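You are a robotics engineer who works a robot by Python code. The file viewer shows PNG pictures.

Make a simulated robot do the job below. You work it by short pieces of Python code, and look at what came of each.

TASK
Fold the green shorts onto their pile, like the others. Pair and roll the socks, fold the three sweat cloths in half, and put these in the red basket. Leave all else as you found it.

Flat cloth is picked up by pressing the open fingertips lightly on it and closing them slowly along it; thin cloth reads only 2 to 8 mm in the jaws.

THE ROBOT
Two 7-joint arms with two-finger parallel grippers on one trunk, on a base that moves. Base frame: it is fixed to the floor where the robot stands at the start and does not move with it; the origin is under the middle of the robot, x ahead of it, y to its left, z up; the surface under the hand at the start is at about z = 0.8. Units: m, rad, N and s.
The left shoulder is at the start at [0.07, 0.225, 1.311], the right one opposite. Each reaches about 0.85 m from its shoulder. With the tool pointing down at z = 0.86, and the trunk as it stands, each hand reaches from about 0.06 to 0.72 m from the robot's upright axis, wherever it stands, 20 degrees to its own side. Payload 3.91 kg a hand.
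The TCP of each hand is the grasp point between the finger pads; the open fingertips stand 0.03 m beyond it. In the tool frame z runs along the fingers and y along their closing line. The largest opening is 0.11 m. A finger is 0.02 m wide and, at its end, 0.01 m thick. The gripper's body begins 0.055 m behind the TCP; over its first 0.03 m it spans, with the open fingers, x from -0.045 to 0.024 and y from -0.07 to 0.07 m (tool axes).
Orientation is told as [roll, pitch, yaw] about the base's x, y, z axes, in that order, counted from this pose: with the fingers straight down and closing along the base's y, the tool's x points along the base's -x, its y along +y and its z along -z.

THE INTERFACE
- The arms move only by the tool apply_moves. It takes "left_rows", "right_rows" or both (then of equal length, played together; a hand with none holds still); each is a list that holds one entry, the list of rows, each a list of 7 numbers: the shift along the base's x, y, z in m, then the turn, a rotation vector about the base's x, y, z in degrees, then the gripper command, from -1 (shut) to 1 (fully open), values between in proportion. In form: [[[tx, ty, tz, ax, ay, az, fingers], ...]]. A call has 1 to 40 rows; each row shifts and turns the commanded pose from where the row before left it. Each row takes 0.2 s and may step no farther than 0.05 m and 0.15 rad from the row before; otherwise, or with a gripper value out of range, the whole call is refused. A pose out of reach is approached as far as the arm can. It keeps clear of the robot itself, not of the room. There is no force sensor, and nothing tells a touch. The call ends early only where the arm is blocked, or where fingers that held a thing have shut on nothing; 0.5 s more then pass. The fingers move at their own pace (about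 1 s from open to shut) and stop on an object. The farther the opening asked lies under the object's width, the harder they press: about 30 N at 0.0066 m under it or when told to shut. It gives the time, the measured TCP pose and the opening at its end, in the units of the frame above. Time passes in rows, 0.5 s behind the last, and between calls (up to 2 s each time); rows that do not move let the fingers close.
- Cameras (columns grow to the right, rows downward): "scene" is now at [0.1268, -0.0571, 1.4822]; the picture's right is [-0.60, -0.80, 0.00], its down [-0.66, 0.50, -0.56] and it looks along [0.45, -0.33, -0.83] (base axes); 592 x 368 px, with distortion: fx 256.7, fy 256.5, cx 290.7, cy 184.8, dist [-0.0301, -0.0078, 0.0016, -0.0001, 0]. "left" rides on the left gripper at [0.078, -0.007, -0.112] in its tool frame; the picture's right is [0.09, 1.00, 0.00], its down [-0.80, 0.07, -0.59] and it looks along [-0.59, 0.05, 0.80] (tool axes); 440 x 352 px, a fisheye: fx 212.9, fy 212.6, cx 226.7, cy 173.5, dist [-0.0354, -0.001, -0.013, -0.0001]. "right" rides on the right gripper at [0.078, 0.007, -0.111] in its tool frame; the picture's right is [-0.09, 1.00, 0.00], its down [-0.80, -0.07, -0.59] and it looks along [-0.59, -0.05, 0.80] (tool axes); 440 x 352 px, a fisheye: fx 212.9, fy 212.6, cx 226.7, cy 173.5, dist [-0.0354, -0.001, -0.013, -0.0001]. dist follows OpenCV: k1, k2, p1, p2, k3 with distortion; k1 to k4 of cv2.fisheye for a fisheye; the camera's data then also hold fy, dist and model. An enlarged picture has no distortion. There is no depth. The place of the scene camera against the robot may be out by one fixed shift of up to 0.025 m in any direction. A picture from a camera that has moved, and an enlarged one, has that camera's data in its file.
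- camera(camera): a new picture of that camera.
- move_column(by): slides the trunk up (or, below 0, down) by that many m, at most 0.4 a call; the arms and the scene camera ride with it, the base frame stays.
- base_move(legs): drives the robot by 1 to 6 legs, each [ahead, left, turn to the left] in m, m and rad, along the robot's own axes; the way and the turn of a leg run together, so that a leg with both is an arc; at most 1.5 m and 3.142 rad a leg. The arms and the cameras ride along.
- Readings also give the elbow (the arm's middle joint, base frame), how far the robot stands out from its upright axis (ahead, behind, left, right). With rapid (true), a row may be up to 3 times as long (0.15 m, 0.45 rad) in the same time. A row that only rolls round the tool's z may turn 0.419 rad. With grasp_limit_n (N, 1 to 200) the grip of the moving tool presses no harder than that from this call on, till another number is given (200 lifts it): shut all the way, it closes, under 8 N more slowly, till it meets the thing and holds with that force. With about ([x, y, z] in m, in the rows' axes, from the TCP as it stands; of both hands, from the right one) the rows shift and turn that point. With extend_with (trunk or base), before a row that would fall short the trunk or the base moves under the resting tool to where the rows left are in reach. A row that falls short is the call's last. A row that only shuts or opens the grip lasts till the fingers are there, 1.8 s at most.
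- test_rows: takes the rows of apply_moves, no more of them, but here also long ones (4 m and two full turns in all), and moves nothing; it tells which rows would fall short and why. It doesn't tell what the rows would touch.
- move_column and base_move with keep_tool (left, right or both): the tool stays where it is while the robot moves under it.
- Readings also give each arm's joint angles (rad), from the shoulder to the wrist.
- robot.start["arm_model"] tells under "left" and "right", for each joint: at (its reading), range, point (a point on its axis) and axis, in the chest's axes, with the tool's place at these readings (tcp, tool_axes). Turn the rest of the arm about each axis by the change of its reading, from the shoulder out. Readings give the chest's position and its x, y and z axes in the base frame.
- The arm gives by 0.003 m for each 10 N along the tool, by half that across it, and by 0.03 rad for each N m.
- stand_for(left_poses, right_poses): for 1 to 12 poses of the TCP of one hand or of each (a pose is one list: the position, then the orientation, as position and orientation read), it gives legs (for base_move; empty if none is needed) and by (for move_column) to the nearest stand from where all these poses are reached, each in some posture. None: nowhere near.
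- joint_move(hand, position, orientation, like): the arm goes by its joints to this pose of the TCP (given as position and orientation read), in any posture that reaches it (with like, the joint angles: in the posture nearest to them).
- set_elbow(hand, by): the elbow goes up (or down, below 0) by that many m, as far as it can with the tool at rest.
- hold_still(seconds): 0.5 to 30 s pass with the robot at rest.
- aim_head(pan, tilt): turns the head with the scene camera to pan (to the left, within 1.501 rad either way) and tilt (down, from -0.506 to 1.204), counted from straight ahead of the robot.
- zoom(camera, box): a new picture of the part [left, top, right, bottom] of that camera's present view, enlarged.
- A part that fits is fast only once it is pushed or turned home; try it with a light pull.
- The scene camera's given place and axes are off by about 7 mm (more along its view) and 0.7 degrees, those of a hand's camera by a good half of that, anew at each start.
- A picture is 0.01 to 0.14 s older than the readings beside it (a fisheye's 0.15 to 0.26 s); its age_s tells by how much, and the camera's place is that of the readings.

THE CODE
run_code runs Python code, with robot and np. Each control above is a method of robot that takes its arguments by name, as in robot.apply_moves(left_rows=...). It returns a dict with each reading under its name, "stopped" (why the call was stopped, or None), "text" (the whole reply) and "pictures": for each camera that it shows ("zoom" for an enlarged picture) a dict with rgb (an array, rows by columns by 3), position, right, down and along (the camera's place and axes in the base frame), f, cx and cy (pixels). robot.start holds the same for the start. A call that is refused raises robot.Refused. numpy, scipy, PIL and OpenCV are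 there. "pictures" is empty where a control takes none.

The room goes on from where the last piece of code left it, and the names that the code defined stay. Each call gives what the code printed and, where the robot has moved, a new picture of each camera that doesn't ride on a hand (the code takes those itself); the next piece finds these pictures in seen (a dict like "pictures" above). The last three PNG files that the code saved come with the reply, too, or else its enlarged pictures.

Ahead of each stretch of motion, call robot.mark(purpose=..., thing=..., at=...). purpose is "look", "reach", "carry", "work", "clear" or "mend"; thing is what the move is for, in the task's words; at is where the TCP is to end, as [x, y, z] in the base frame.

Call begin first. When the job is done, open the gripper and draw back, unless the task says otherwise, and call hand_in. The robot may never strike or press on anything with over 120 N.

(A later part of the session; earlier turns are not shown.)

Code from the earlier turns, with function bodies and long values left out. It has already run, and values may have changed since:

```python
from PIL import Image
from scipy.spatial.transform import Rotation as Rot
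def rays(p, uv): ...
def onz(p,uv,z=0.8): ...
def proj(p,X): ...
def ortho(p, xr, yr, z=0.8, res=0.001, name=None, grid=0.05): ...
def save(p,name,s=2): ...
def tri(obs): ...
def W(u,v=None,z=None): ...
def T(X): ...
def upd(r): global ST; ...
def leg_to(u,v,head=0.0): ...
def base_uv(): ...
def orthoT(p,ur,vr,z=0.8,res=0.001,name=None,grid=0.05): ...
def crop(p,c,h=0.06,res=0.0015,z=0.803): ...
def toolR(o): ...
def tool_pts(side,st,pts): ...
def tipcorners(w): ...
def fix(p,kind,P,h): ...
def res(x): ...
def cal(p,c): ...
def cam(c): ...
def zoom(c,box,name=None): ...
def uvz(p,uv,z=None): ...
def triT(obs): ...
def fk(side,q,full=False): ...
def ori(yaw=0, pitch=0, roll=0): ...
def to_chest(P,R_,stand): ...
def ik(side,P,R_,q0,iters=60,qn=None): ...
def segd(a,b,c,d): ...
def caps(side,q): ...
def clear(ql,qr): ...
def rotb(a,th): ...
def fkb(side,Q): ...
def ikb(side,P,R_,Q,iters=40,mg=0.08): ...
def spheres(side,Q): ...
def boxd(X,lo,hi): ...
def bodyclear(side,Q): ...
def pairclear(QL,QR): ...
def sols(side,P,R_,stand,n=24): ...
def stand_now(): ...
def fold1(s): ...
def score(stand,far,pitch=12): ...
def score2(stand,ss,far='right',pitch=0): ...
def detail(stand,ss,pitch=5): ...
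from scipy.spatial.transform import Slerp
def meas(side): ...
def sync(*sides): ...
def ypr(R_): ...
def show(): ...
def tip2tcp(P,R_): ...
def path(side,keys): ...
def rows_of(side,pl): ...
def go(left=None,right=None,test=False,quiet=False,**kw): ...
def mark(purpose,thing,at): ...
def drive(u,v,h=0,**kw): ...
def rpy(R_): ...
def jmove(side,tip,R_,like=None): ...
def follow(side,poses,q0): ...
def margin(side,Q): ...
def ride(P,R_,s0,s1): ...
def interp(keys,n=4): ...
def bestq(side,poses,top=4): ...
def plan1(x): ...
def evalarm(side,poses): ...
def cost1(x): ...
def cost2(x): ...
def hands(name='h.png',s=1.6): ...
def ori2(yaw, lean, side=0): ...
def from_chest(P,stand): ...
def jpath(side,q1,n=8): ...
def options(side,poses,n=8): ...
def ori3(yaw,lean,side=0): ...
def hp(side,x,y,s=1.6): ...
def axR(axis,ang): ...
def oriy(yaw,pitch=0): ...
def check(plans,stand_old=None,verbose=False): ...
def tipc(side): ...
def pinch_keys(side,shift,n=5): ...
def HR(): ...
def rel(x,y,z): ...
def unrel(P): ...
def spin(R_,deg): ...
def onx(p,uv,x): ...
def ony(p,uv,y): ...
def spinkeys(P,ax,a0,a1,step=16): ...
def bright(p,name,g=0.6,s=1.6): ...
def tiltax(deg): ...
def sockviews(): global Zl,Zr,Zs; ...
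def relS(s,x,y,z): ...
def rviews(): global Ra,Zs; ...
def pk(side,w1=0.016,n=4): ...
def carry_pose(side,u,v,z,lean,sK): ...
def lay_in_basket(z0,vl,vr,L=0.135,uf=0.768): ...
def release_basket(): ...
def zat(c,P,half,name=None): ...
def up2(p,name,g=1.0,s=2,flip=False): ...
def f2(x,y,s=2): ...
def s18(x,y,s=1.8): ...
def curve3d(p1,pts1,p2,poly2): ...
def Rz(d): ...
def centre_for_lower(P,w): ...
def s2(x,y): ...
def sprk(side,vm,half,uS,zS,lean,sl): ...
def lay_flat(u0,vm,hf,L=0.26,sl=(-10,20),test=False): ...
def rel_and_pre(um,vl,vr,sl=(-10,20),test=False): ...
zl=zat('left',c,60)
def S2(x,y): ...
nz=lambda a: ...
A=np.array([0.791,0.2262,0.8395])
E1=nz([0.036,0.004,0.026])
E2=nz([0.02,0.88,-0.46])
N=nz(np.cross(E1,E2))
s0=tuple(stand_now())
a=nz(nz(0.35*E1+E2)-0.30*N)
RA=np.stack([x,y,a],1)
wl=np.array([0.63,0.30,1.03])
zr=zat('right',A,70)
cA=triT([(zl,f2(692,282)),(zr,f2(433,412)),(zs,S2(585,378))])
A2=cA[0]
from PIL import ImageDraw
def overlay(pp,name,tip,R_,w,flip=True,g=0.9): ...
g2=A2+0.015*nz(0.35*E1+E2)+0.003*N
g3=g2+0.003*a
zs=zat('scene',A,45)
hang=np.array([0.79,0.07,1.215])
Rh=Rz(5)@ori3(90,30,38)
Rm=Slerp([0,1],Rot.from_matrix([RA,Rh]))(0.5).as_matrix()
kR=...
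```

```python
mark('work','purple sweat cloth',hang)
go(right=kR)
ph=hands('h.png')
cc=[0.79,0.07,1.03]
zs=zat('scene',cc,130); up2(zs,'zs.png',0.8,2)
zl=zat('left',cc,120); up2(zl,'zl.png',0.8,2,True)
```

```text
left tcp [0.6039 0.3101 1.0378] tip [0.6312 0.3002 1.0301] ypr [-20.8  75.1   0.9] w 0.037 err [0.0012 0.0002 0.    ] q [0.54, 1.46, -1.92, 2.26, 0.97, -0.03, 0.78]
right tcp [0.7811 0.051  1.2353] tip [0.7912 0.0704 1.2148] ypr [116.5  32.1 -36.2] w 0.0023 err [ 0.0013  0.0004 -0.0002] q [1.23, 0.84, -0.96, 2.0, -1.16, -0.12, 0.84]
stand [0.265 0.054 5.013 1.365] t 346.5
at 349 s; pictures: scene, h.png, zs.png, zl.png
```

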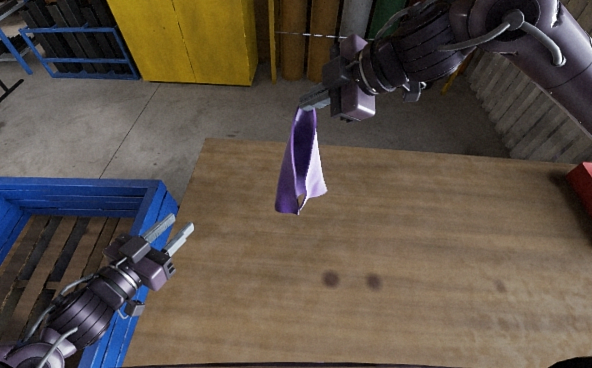

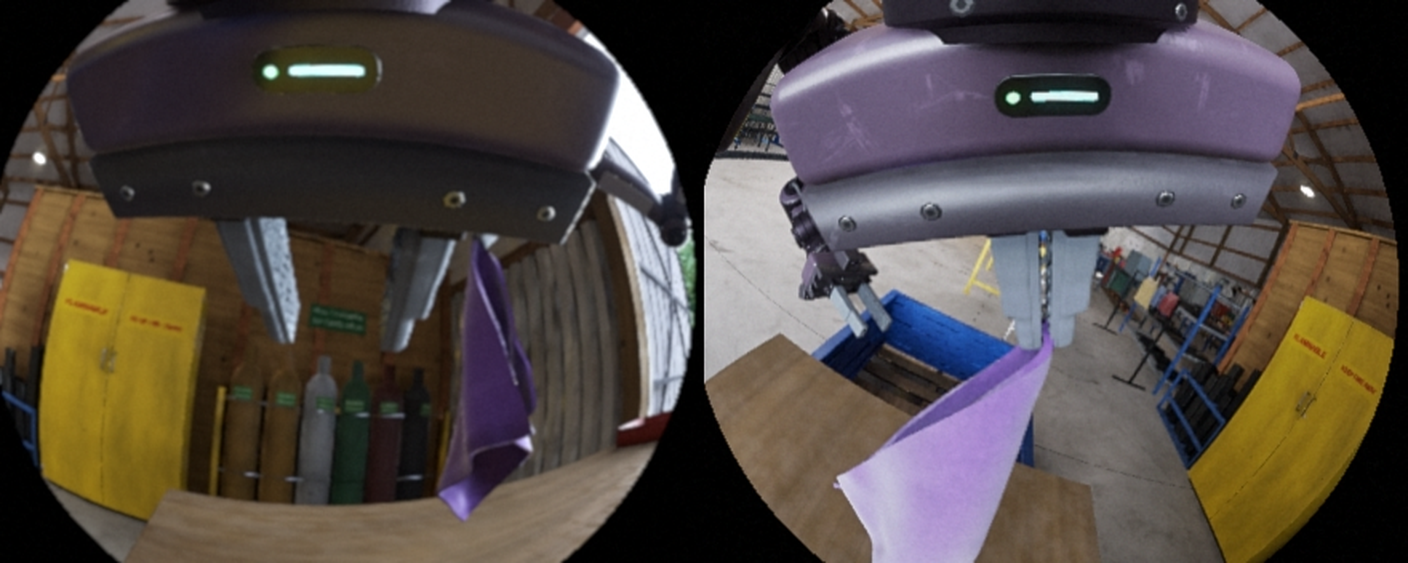

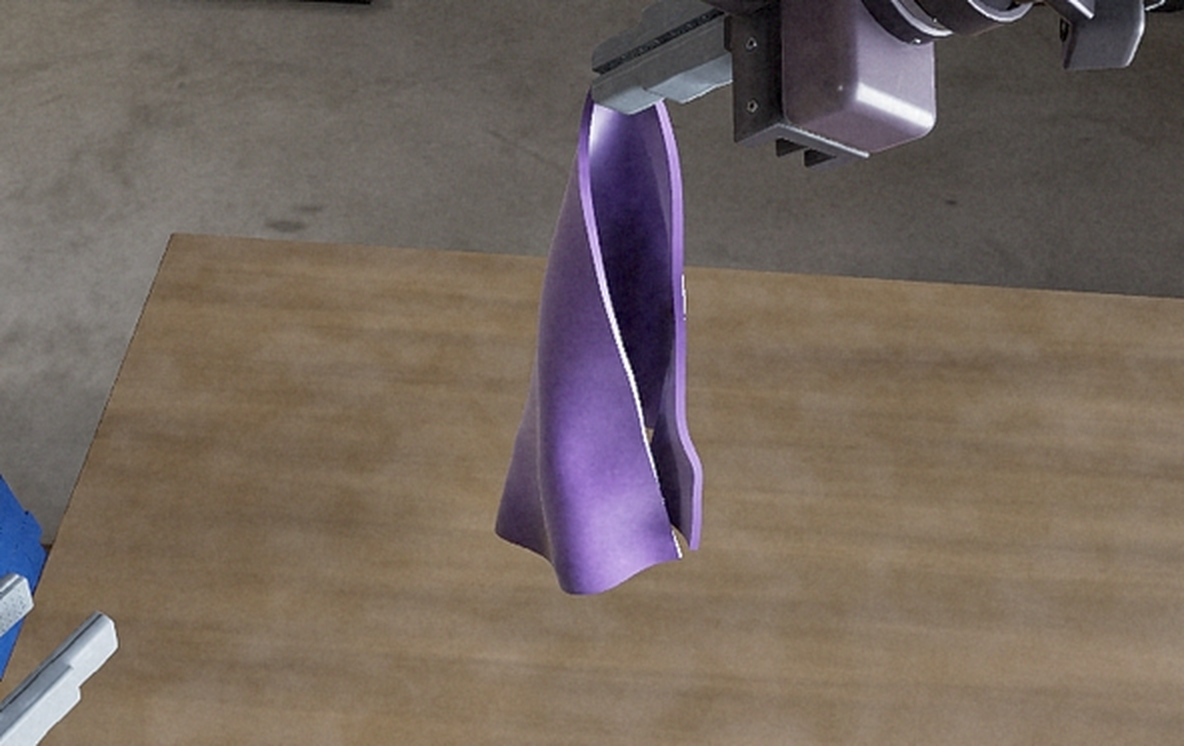

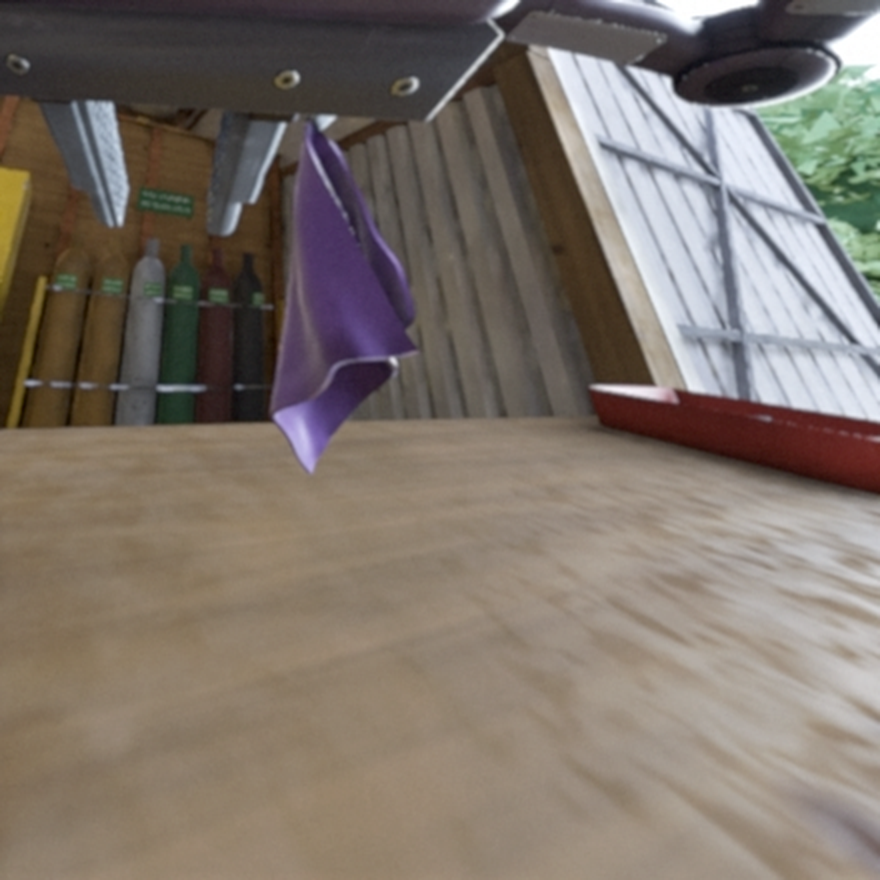

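```python
upd(robot.hold_still(seconds=3))
cc=[0.77,0.07,1.03]
zs=zat('scene',cc,110); up2(zs,'zs.png',0.8,2)
zl=zat('left',[0.77,0.07,1.0],75); up2(zl,'zl.png',0.7,2,True)
zr=zat('right',[0.77,0.07,1.02],100); up2(zr,'zr.png',1.2,2,True)
```

```text
at 356 s; pictures: scene, zs.png, zl.png, zr.png
```

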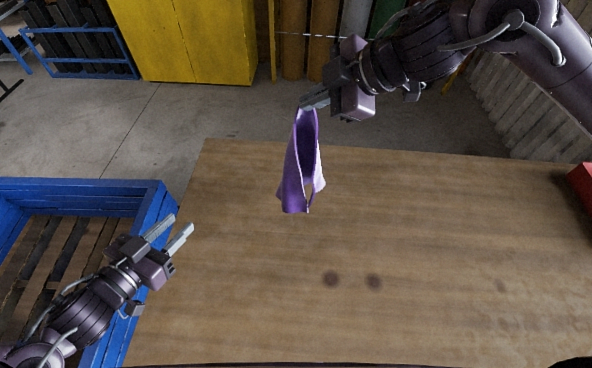

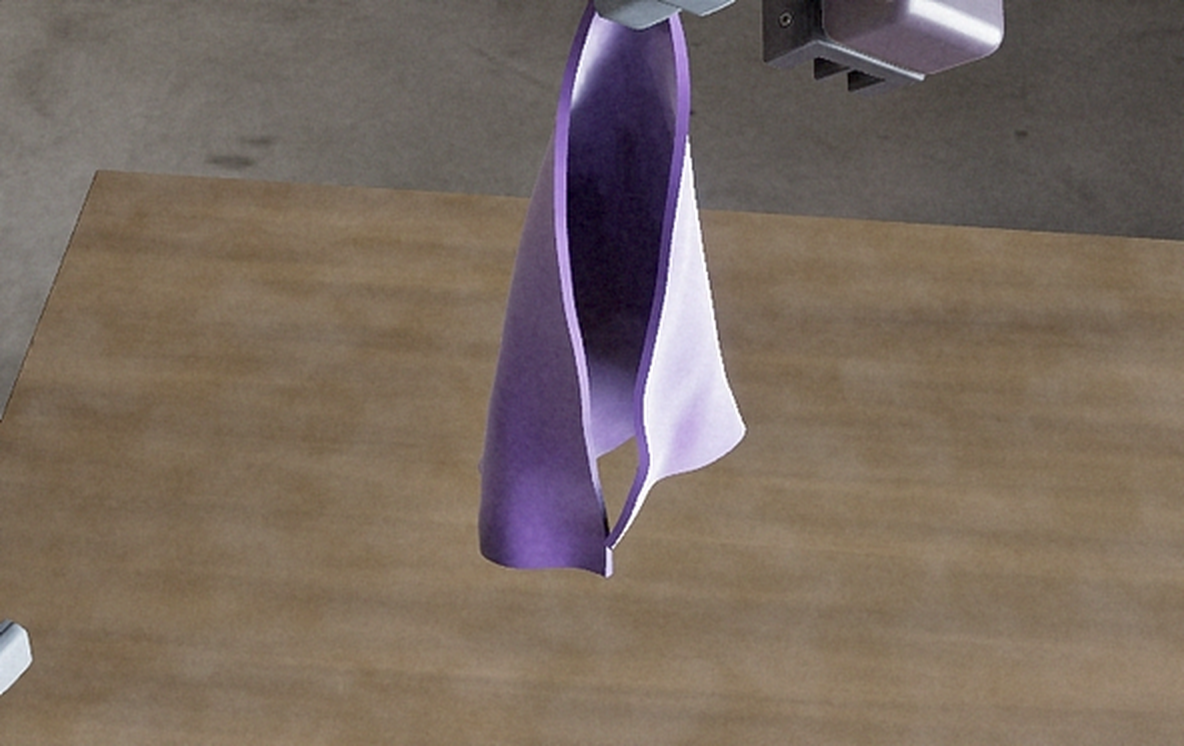

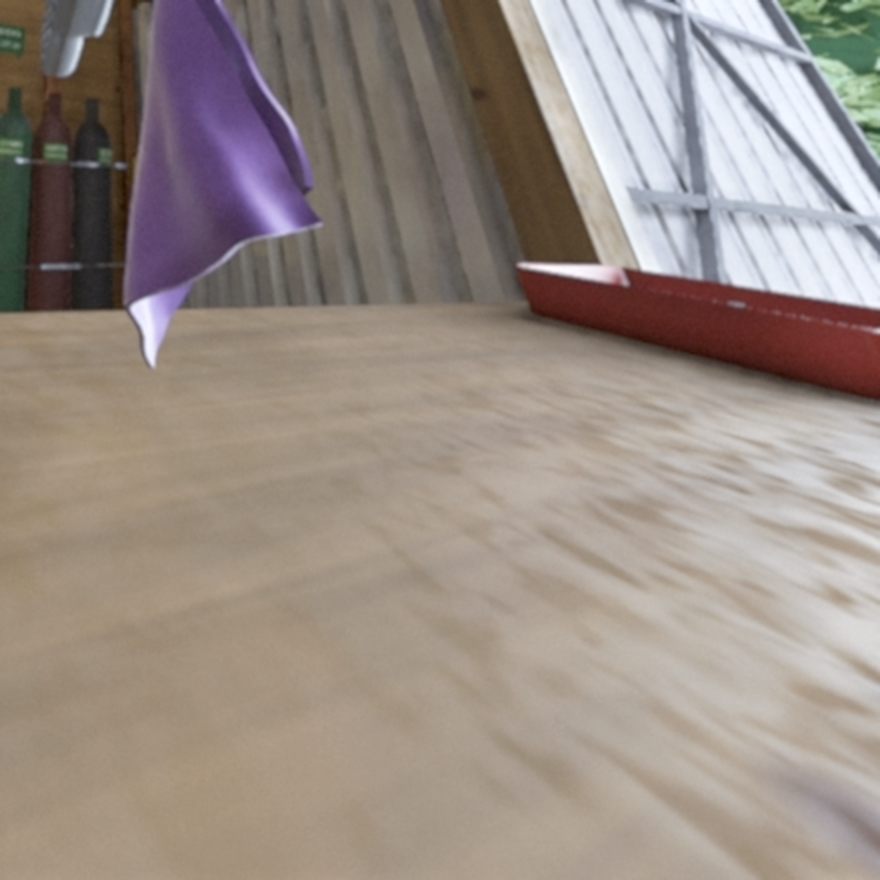

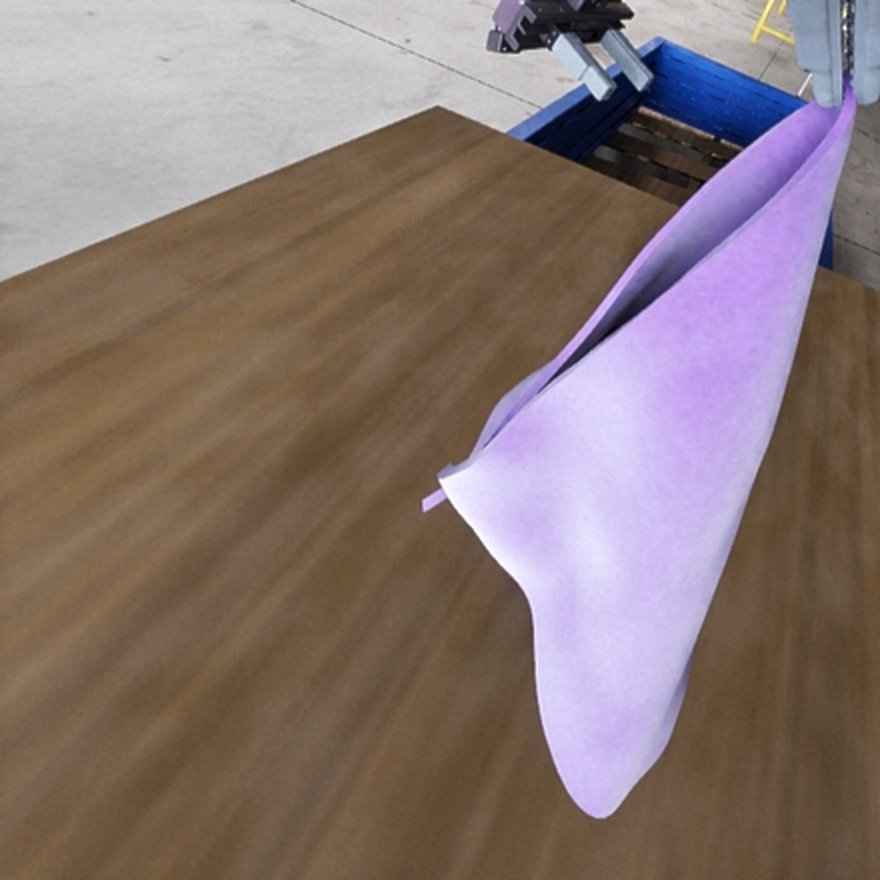

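```python
print('B',triT([(zs,S2(608,575)),(zl,f2(321,225)),(zr,f2(424,505))]))
print('D',triT([(zs,S2(612,547)),(zl,f2(310,190)),(zr,f2(441,477))]))
print('B lower edge',curve3d(zl,[f2(*q) for q in [(321,225),(300,230),(270,236),(240,243),(215,265),(185,283)]],zs,[S2(*q) for q in [(608,575),(585,569),(550,568),(520,569),(495,564),(482,550),(479,520),(481,470)]]).round(3))
print('B upper edge',curve3d(zl,[f2(*q) for q in [(321,225),(305,200),(285,165),(260,120),(235,60)]],zs,[S2(*q) for q in [(608,575),(607,535),(598,480),(588,430),(578,340),(563,260),(560,170)]]).round(3))
print('D lower edge',curve3d(zr,[f2(*q) for q in [(441,480),(465,520),(495,558),(528,595),(535,680),(560,780)]],zs,[S2(*q) for q in [(612,547),(630,520),(655,483),(700,468),(730,452),(745,430)]]).round(3))
z1=zat('scene',[0.72,0.05,0.98],42); up2(z1,'z1.png',0.8,2)
z2=zat('right',[0.72,0.05,0.98],37); up2(z2,'z2.png',1.2,2,True)
z3=zat('left',[0.72,0.05,0.98],37); up2(z3,'z3.png',0.7,2,True)
```

```text
B (array([0.7079, 0.0484, 0.9677]), [0.0076, 0.0041, 0.0072])
D (array([0.7106, 0.0485, 0.9877]), [0.0069, 0.0039, 0.0069])
B lower edge [[0.702 0.055 0.972]
 [0.708 0.063 0.968]
 [0.71  0.087 0.963]
 [0.713 0.108 0.958]
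 [0.727 0.115 0.944]
 [0.749 0.119 0.929]]
B upper edge [[0.702 0.055 0.972]
 [0.707 0.057 0.985]
 [0.714 0.06  1.005]
 [0.723 0.066 1.035]
 [0.731 0.073 1.079]]
D lower edge [[0.723 0.02  1.036]
 [0.735 0.023 1.014]
 [0.75  0.027 0.987]
 [0.769 0.044 0.922]
 [0.787 0.021 0.933]
 [0.816 0.014 0.893]]
at 358 s; pictures: z1.png, z2.png, z3.png
```

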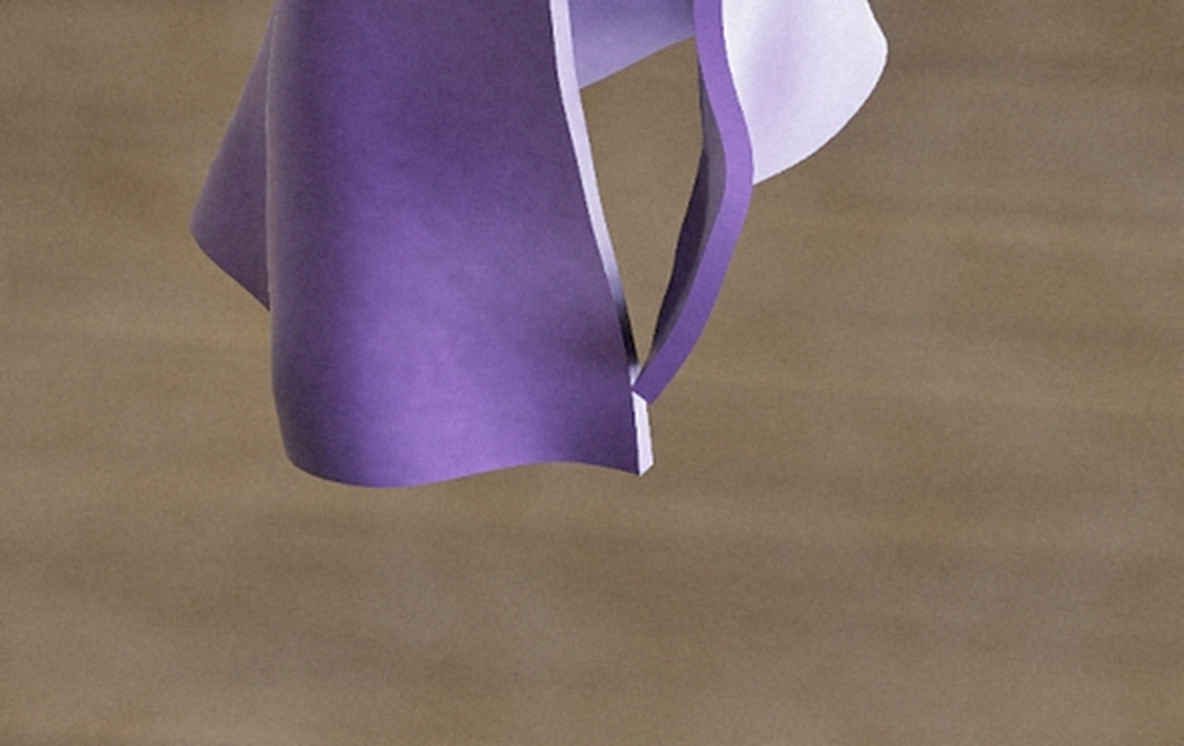

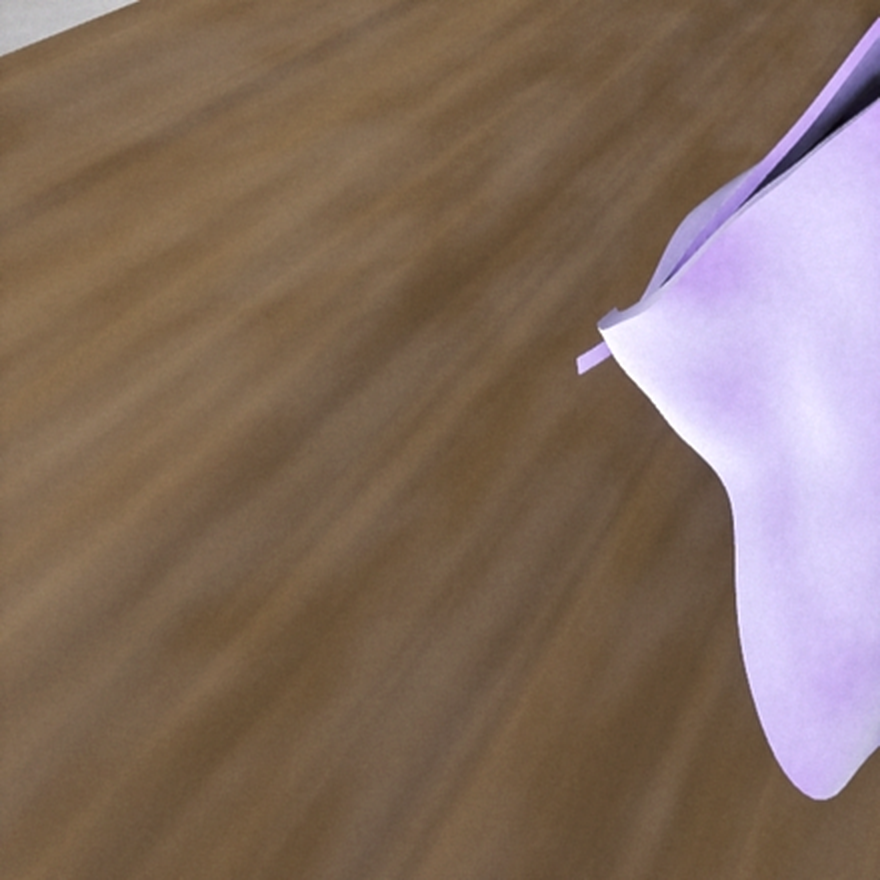

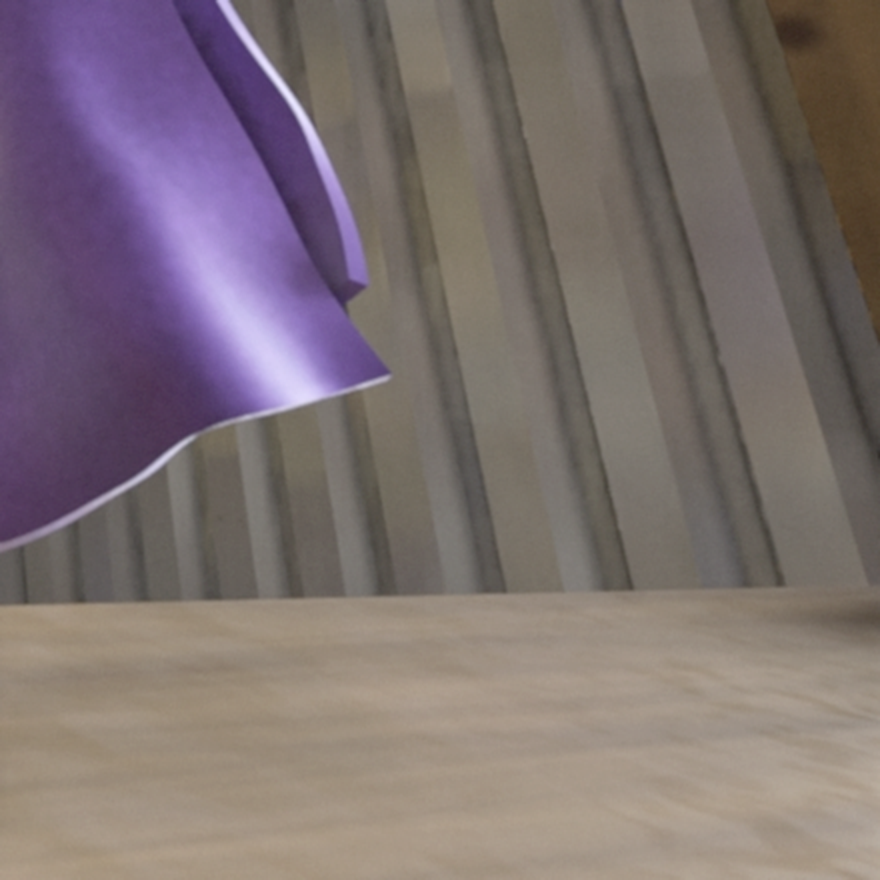

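```python
Rh2=Rz(-58)@ori3(90,14,40)
sl=Slerp([0,1],Rot.from_matrix([Rh,Rh2])); n=15
ss=lambda t:t*t*(3-2*t)
kR=[(1,None,sl(ss(i/n)).as_matrix(),None) for i in range(1,n+1)]
preL=np.array([0.645,0.14,1.0]); RL=ori(2,80)
kL=[(12,preL,RL,0.036),(3,None,None,None)]
print(go(left=kL,right=kR,test=True))
o=check({'right':[(hang,sl(.5).as_matrix(),s0),(hang,Rh2,s0),(hang,Rh2,s0)],'left':[((preL+wl)/2,ori(-10,78),s0),(preL,RL,s0),([0.755,0.14,0.975],RL,s0)]},verbose=True)
```

```text
left_rows 15 max step 0.025 m 0.033 rad
right_rows 15 max step 0.002 m 0.112 rad
every row is in reach
True
   right err 0.000 margin 0.03 body 0.087 [ 1.83  0.51 -1.54  2.04 -1.44 -0.44  2.53]
[[ 1.23  0.83 -0.96  1.99 -1.16 -0.12  0.83]
 [ 1.28  0.72 -1.01  2.1  -1.34 -0.5   1.57]
 [ 1.83  0.51 -1.54  2.04 -1.44 -0.44  2.53]
 [ 1.83  0.51 -1.54  2.04 -1.44 -0.44  2.53]]
   left err 0.000 margin 0.03 body 0.077 [ 0.2   0.42 -1.37  1.69  1.2  -0.36  0.34]
[[ 0.55  1.47 -1.91  2.25  0.96 -0.03  0.8 ]
 [ 0.4   0.99 -1.9   2.17  1.34 -0.27  0.46]
 [ 0.02  0.5  -1.51  1.94  1.43 -0.21  0.13]
 [ 0.2   0.42 -1.37  1.69  1.2  -0.36  0.34]]
 pair 0.204
at 358 s; pictures: scene
```

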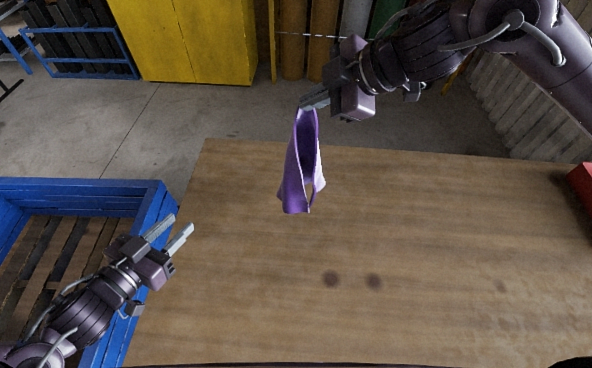

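```python
for hg,yw,sd in (([0.82,-0.02,1.21],-50,40),([0.82,-0.02,1.19],-50,48),([0.85,-0.05,1.19],-55,48),([0.82,0.0,1.19],-40,48)):
    R2=Rz(yw)@ori3(90,14,sd); Bp=np.array(hg)+Rz(yw-5)@np.array([-0.085,-0.018,0])+[0,0,-0.245]; fd=Rz(yw-5)@np.array([0.35,0.93,0]); ya=np.degrees(np.arctan2(fd[1],fd[0]))
    print(hg,yw,sd,Bp.round(3),round(ya))
    RLx=ori(ya-5,80)
    o=check({'right':[((hang+hg)/2,Slerp([0,1],Rot.from_matrix([Rh,R2]))(.5).as_matrix(),s0),(hg,R2,s0),(hg,R2,s0)],'left':[((Bp-0.08*fd+wl)/2,ori(-10,78),s0),(Bp-0.08*fd+[0,0,0.02],RLx,s0),(Bp+0.02*fd,RLx,s0)]})
```

```text
[0.82, -0.02, 1.21] -50 40 [0.757 0.039 0.965] 14
   right err 0.000 margin 0.03 body 0.117 [ 1.35  0.86 -1.04  2.09 -1.44 -0.48  1.93]   left err 0.000 margin 0.03 body 0.014 [ 0.12 -0.07 -1.21  1.29  1.24 -0.21  0.19] pair 0.208
[0.82, -0.02, 1.19] -50 48 [0.757 0.039 0.945] 14
   right err 0.000 margin 0.30 body 0.117 [ 1.09  0.98 -0.92  2.18 -1.17 -0.59  1.72]   left err 0.000 margin 0.03 body 0.011 [ 0.14 -0.08 -1.23  1.2   1.24 -0.2   0.27] pair 0.205
[0.85, -0.05, 1.19] -55 48 [0.792 0.015 0.945] 9
   right err 0.000 margin 0.32 body 0.117 [ 1.09  1.   -0.91  2.1  -1.15 -0.6   1.7 ]   left err 0.000 margin 0.03 body 0.011 [ 0.32 -0.08 -1.39  1.08  1.2  -0.37  0.44] pair 0.205
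[0.82, 0.0, 1.19] -40 48 [0.747 0.047 0.945] 24
   right err 0.000 margin 0.36 body 0.117 [ 1.07  0.98 -0.91  2.13 -1.08 -0.45  1.51]   left err 0.000 margin 0.03 body -0.028 [ 0.01 -0.28 -1.    1.1   1.27  0.03  0.17] pair 0.205
at 358 s; pictures: none, as the robot has not moved
```

```python
for hg,yw,sd in (([0.84,0.05,1.21],-55,48),([0.83,0.06,1.21],-56,52),([0.82,0.07,1.20],-56,55)):
    R2=Rz(yw)@ori3(90,14,sd); Bp=np.array(hg)+Rz(yw-5)@np.array([-0.085,-0.018,0])+[0,0,-0.245]; fd=Rz(yw-5)@np.array([0.35,0.93,0]); ya=np.degrees(np.arctan2(fd[1],fd[0]))
    print(hg,yw,sd,Bp.round(3),round(ya))
    RLx=ori(ya-8,72)
    o=check({'right':[((hang+hg)/2,Slerp([0,1],Rot.from_matrix([Rh,R2]))(.5).as_matrix(),s0),(hg,R2,s0),(hg,R2,s0)],'left':[((Bp-0.08*fd+wl)/2,ori(-10,75),s0),(Bp-0.08*fd+[0,0,0.02],RLx,s0),(Bp+0.02*fd,RLx,s0)]})
```

```text
[0.84, 0.05, 1.21] -55 48 [0.782 0.115 0.965] 9
   right err 0.000 margin 0.08 body 0.100 [ 1.26  0.64 -1.03  2.   -1.39 -0.76  1.98]   left err 0.000 margin 0.03 body 0.074 [ 0.43  0.38 -1.47  1.6   1.1  -0.67  0.48] pair 0.190
[0.83, 0.06, 1.21] -56 52 [0.773 0.126 0.965] 8
   right err 0.000 margin 0.13 body 0.100 [ 1.21  0.65 -1.02  2.06 -1.33 -0.85  1.97]   left err 0.000 margin 0.03 body 0.081 [ 0.43  0.44 -1.5   1.65  1.1  -0.66  0.5 ] pair 0.184
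[0.82, 0.07, 1.2] -56 55 [0.763 0.136 0.955] 8
   right err 0.000 margin 0.25 body 0.101 [ 1.12  0.66 -1.01  2.12 -1.22 -0.93  1.89]   left err 0.000 margin 0.03 body 0.084 [ 0.42  0.47 -1.52  1.66  1.11 -0.64  0.52] pair 0.180
at 358 s; pictures: none, as the robot has not moved
```

```python
hang2=np.array([0.83,0.06,1.21]); Rh2=Rz(-54)@ori3(90,14,50)
sl=Slerp([0,1],Rot.from_matrix([Rh,Rh2])); n=15
kR=[(1,hang+(hang2-hang)*ss(i/n),sl(ss(i/n)).as_matrix(),None) for i in range(1,n+1)]
preL=np.array([0.675,0.135,1.0]); RL=ori(0,78)
kL=[(12,preL,RL,0.036),(3,None,None,None)]
mark('reach','purple sweat cloth',preL)
go(left=kL,right=kR)
ph=hands('h.png')
cc=[0.79,0.09,1.03]
zs=zat('scene',cc,110); up2(zs,'zs.png',0.8,2)
zl=zat('left',[0.79,0.11,0.98],90); up2(zl,'zl.png',0.7,2,True)
```

```text
left tcp [0.6469 0.1362 1.0064] tip [0.6762 0.1363 1.0001] ypr [ 0.5 77.9 -0.4] w 0.037 err [0.0012 0.0012 0.0002] q [0.07, 0.51, -1.46, 1.95, 1.34, -0.31, 0.15]
right tcp [0.8094 0.0506 1.2284] tip [0.8308 0.0603 1.2097] ypr [ 52.2  48.  -21.4] w 0.0023 err [ 0.0008  0.0003 -0.0003] q [1.33, 0.67, -1.12, 2.06, -1.31, -0.76, 2.01]
stand [0.265 0.054 5.013 1.364] t 362.6
at 365 s; pictures: scene, h.png, zs.png, zl.png
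```

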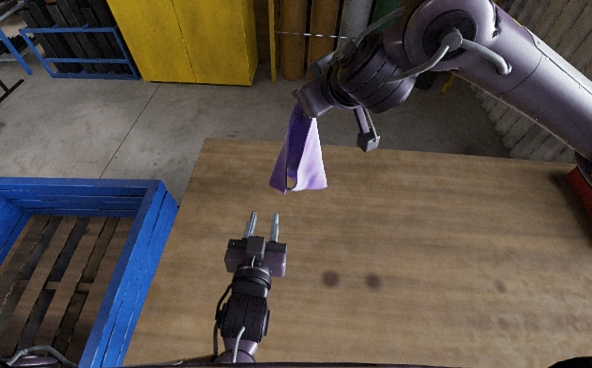

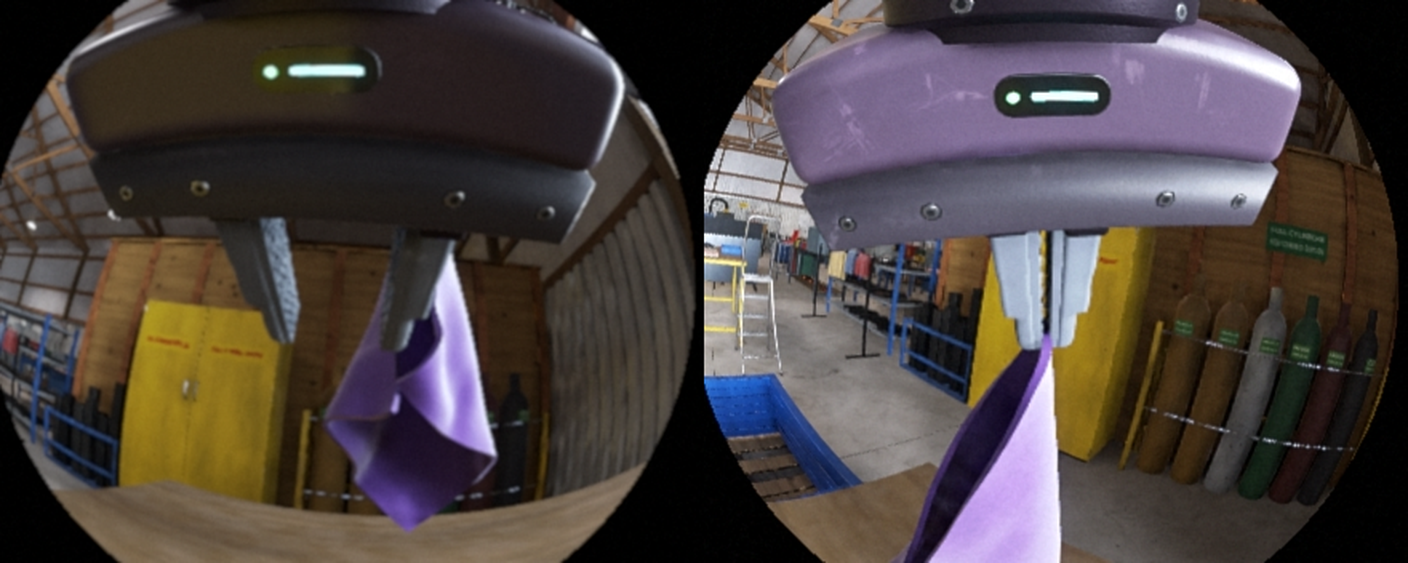

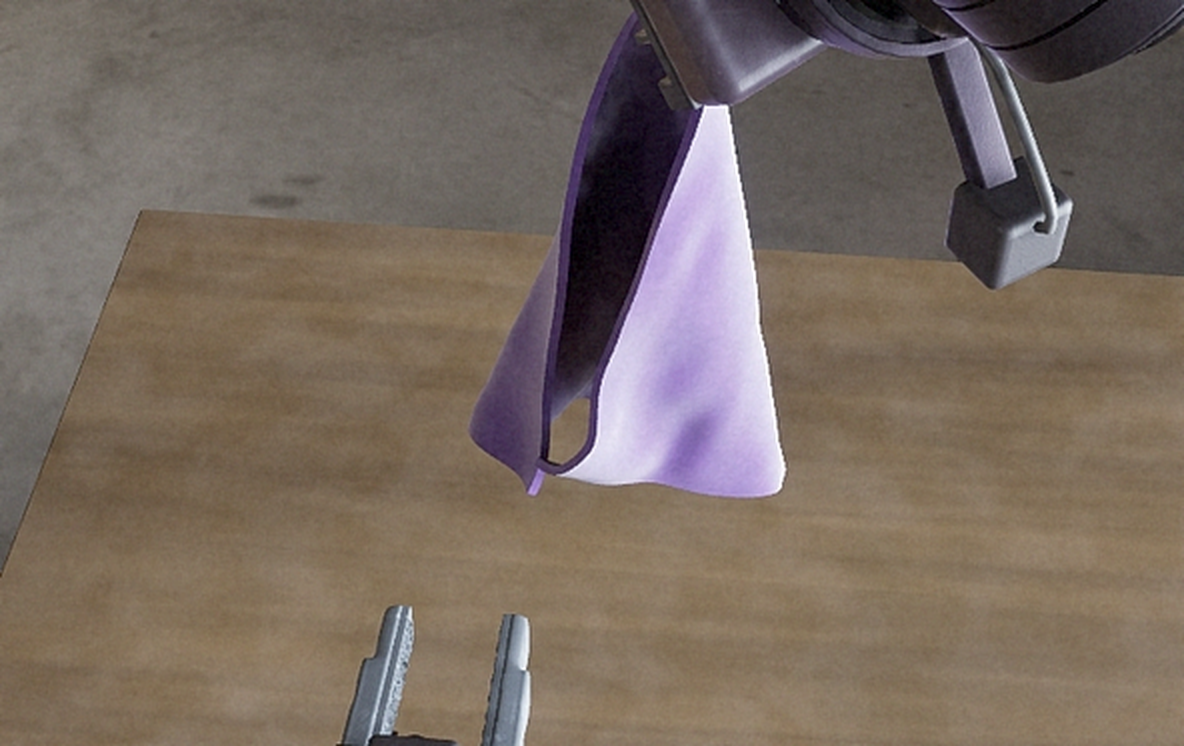

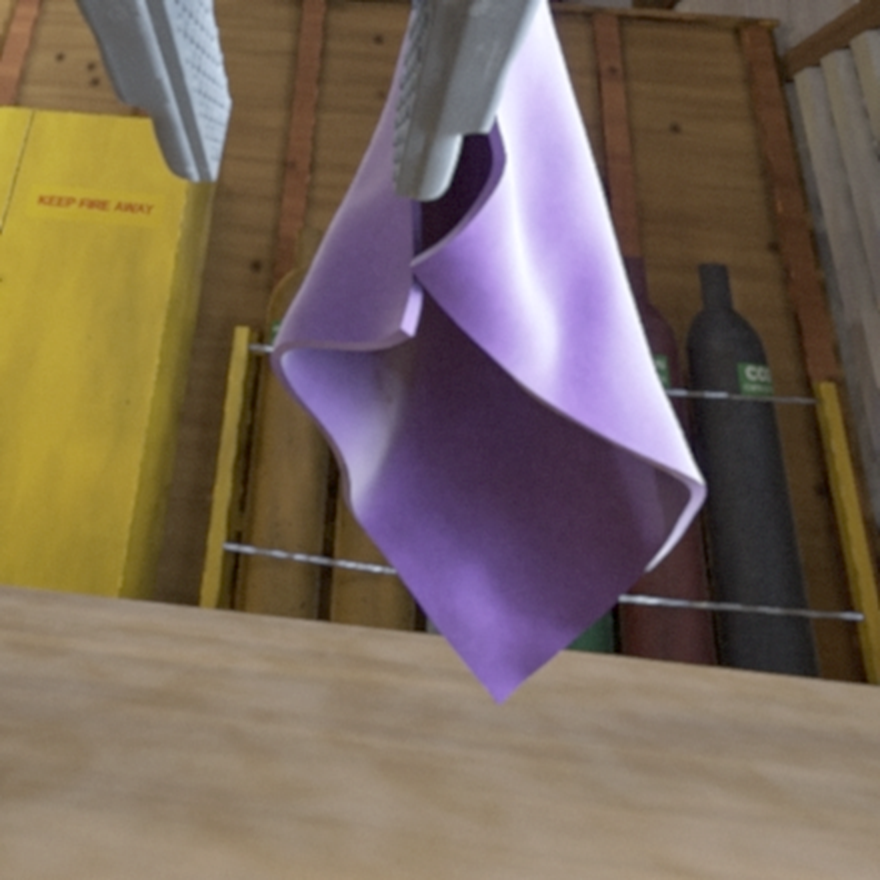

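```python
B0=triT([(zs,S2(533,493)),(zl,f2(407,333))]); print(B0); B0=B0[0]
z1=zat('scene',B0,42); up2(z1,'z1.png',0.8,2)
z3=zat('left',B0,37); up2(z3,'z3.png',0.7,2,True)
z2=zat('right',B0,37); up2(z2,'z2.png',1.0,2,True)
```

```text
(array([0.7636, 0.1099, 0.9711]), [0.0051, 0.0051])
at 365 s; pictures: z1.png, z3.png, z2.png
```

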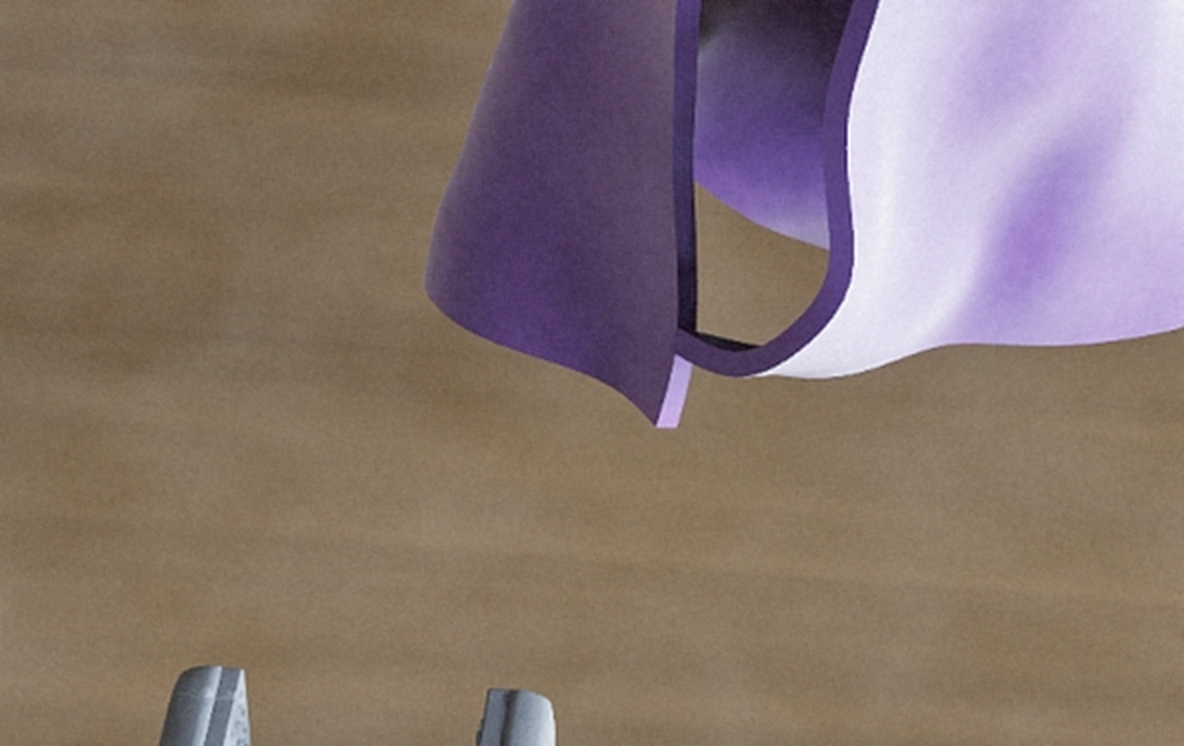

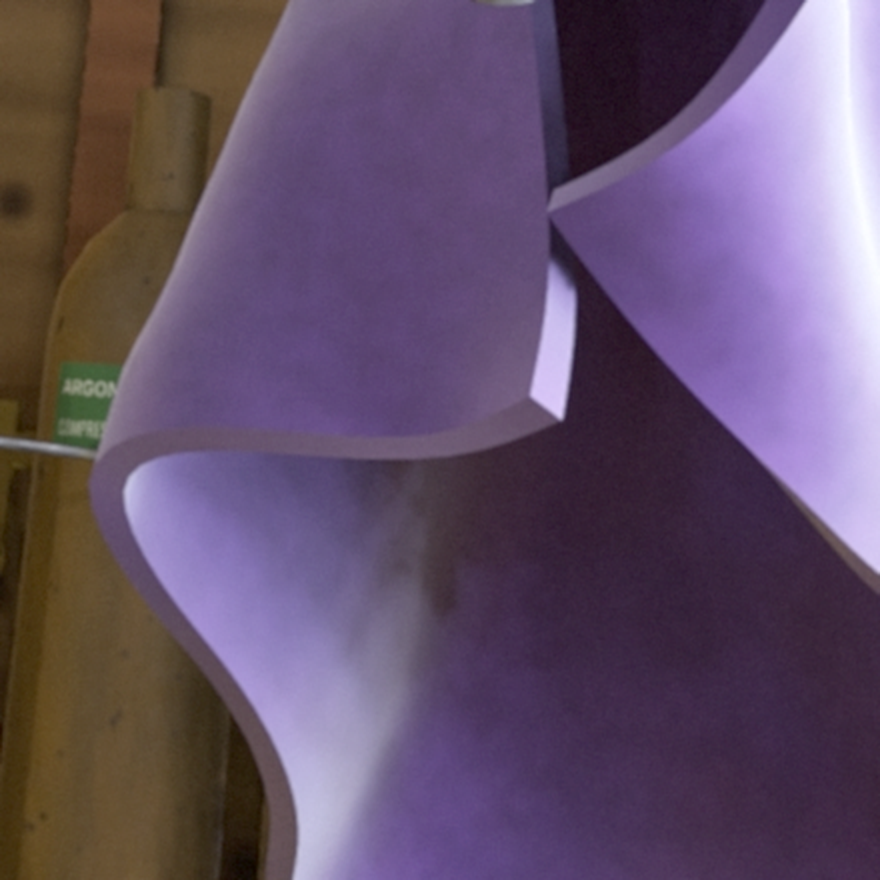

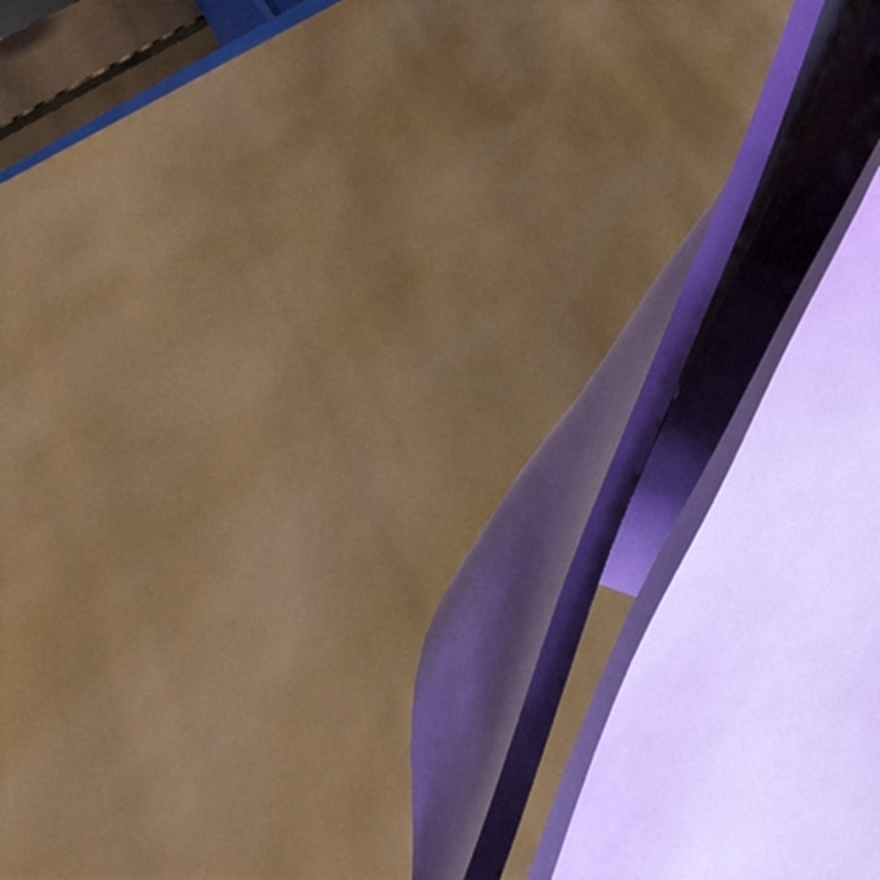

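```python
Bc=triT([(z1,S2(668,427)),(z3,f2(547,408))]); Dc=triT([(z1,S2(678,340)),(z3,f2(552,203))]); print(Bc,Dc)
print('B lower edge',curve3d(z3,[f2(*q) for q in [(530,398),(480,418),(420,436),(340,437),(250,428),(170,430),(95,470)]],z1,[S2(*q) for q in [(657,427),(630,397),(595,375),(550,362),(490,340),(450,320),(427,290)]]).round(3))
print('D lower edge',curve3d(z3,[f2(*q) for q in [(552,215),(600,280),(680,378),(770,470),(870,570)]],z1,[S2(*q) for q in [(678,350),(710,370),(750,377),(810,379),(870,368),(940,345),(1060,345),(1180,328)]]).round(3))
print('D upper edge',curve3d(z3,[f2(*q) for q in [(552,200),(620,165),(700,115),(785,5)]],z1,[S2(*q) for q in [(678,340),(720,360),(760,360),(810,330),(840,270),(835,130),(865,0)]]).round(3))
# sway
for i in range(4):
    upd(robot.hold_still(seconds=0.5)); q=zat('left',B0,37); im=q['rgb'].astype(float)
    Image.fromarray(q['rgb'][::-1,::-1]).save('sw%d.png'%i)
Image.fromarray(np.hstack([np.array(Image.open('sw%d.png'%i)) for i in range(4)])).save('sw.png')
for i in range(4): 
    import os; os.remove('sw%d.png'%i)
```

```text
(array([0.7546, 0.0964, 0.9699]), [0.0006, 0.0006]) (array([0.7589, 0.0953, 0.9909]), [0.0009, 0.0009])
B lower edge [[0.755 0.099 0.971]
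 [0.761 0.103 0.969]
 [0.766 0.109 0.967]
 [0.769 0.117 0.966]
 [0.772 0.127 0.966]
 [0.776 0.136 0.965]
 [0.787 0.144 0.96 ]]
D lower edge [[0.758 0.095 0.989]
 [0.759 0.091 0.984]
 [0.763 0.082 0.975]
 [0.769 0.071 0.967]
 [0.78  0.058 0.958]]
D upper edge [[0.759 0.095 0.991]
 [0.754 0.09  0.995]
 [0.749 0.082 1.   ]
 [0.747 0.074 1.012]]
at 369 s; pictures: scene, sw.png
```

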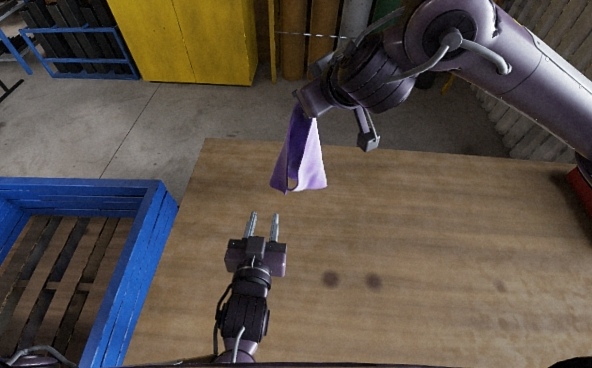

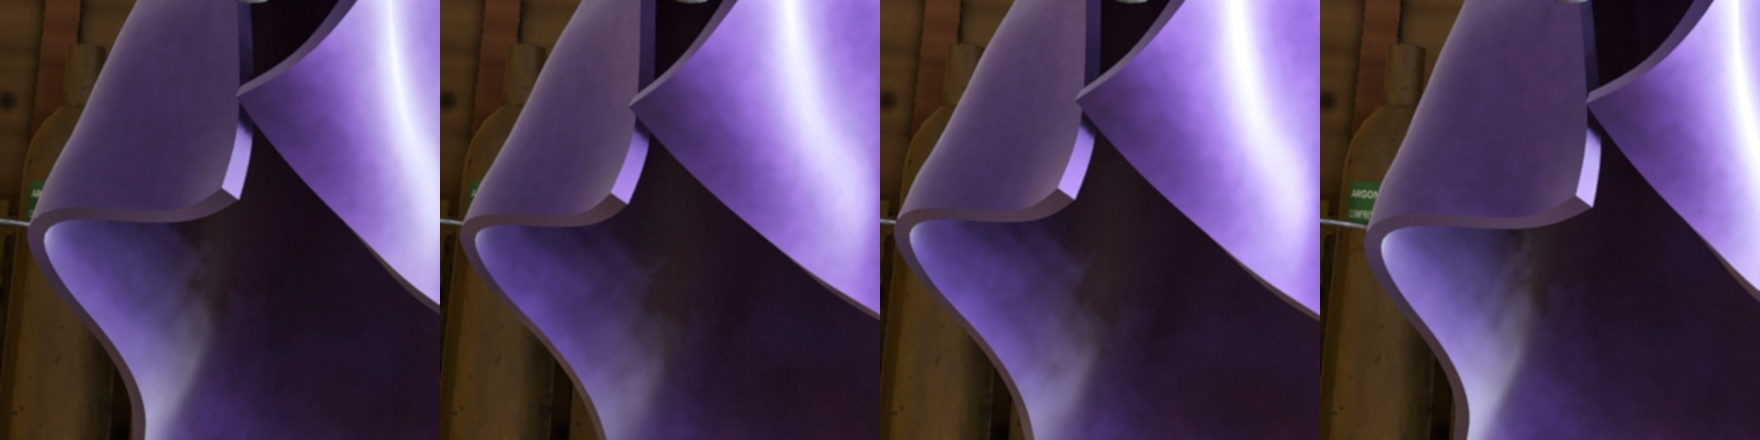

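```python
gB=np.array([0.776,0.109,0.969])
for ya,pi in ((10,84),(15,84),(20,84),(15,80)):
    R_=ori(ya,pi); print(ya,pi,end='')
    check({'left':[(gB-0.05*R_[:,2],R_,s0),(gB,R_,s0)]})
R_=ori(14,84)
go(left=[(4,gB-0.048*R_[:,2],R_,0.032),(3,gB,None,None)],test=True)
```

```text
10 84   left err 0.000 margin 0.05 body 0.047 [ 0.19  0.14 -1.31  1.4   1.31 -0.27  0.3 ]
15 84   left err 0.000 margin 0.03 body 0.033 [ 0.14  0.04 -1.22  1.33  1.34 -0.2   0.25]
20 84   left err 0.000 margin 0.03 body 0.011 [ 0.09 -0.08 -1.11  1.25  1.35 -0.1   0.21]
15 80   left err 0.000 margin 0.03 body 0.036 [ 0.15  0.05 -1.22  1.39  1.33 -0.29  0.21]
left_rows 7 max step 0.024 m 0.066 rad
every row is in reach
at 369 s; pictures: scene
```

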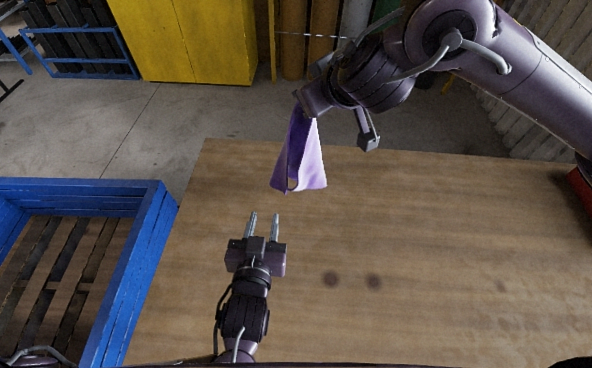

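```python
R_=ori(12,84)
mark('reach','purple sweat cloth',gB)
go(left=[(4,gB-0.048*R_[:,2],R_,0.032),(4,gB,None,None)])
z1=zat('scene',gB,42); up2(z1,'z1.png',0.8,2)
z3=zat('left',gB,55); up2(z3,'z3.png',0.7,2,True)
```

```text
left tcp [0.7481 0.1032 0.9717] tip [0.7773 0.1095 0.9686] ypr [13.3 84.  -1.2] w 0.031 err [ 0.0013  0.0004 -0.0004] q [0.03, 0.04, -1.08, 1.42, 1.18, -0.07, 0.18]
right tcp [0.8096 0.0499 1.2284] tip [0.831  0.0596 1.2097] ypr [ 52.1  48.  -21.4] w 0.0023 err [ 0.001  -0.0003 -0.0003] q [1.33, 0.67, -1.12, 2.06, -1.32, -0.75, 2.01]
stand [0.265 0.054 5.013 1.364] t 370.8
at 372 s; pictures: scene, z1.png, z3.png
```

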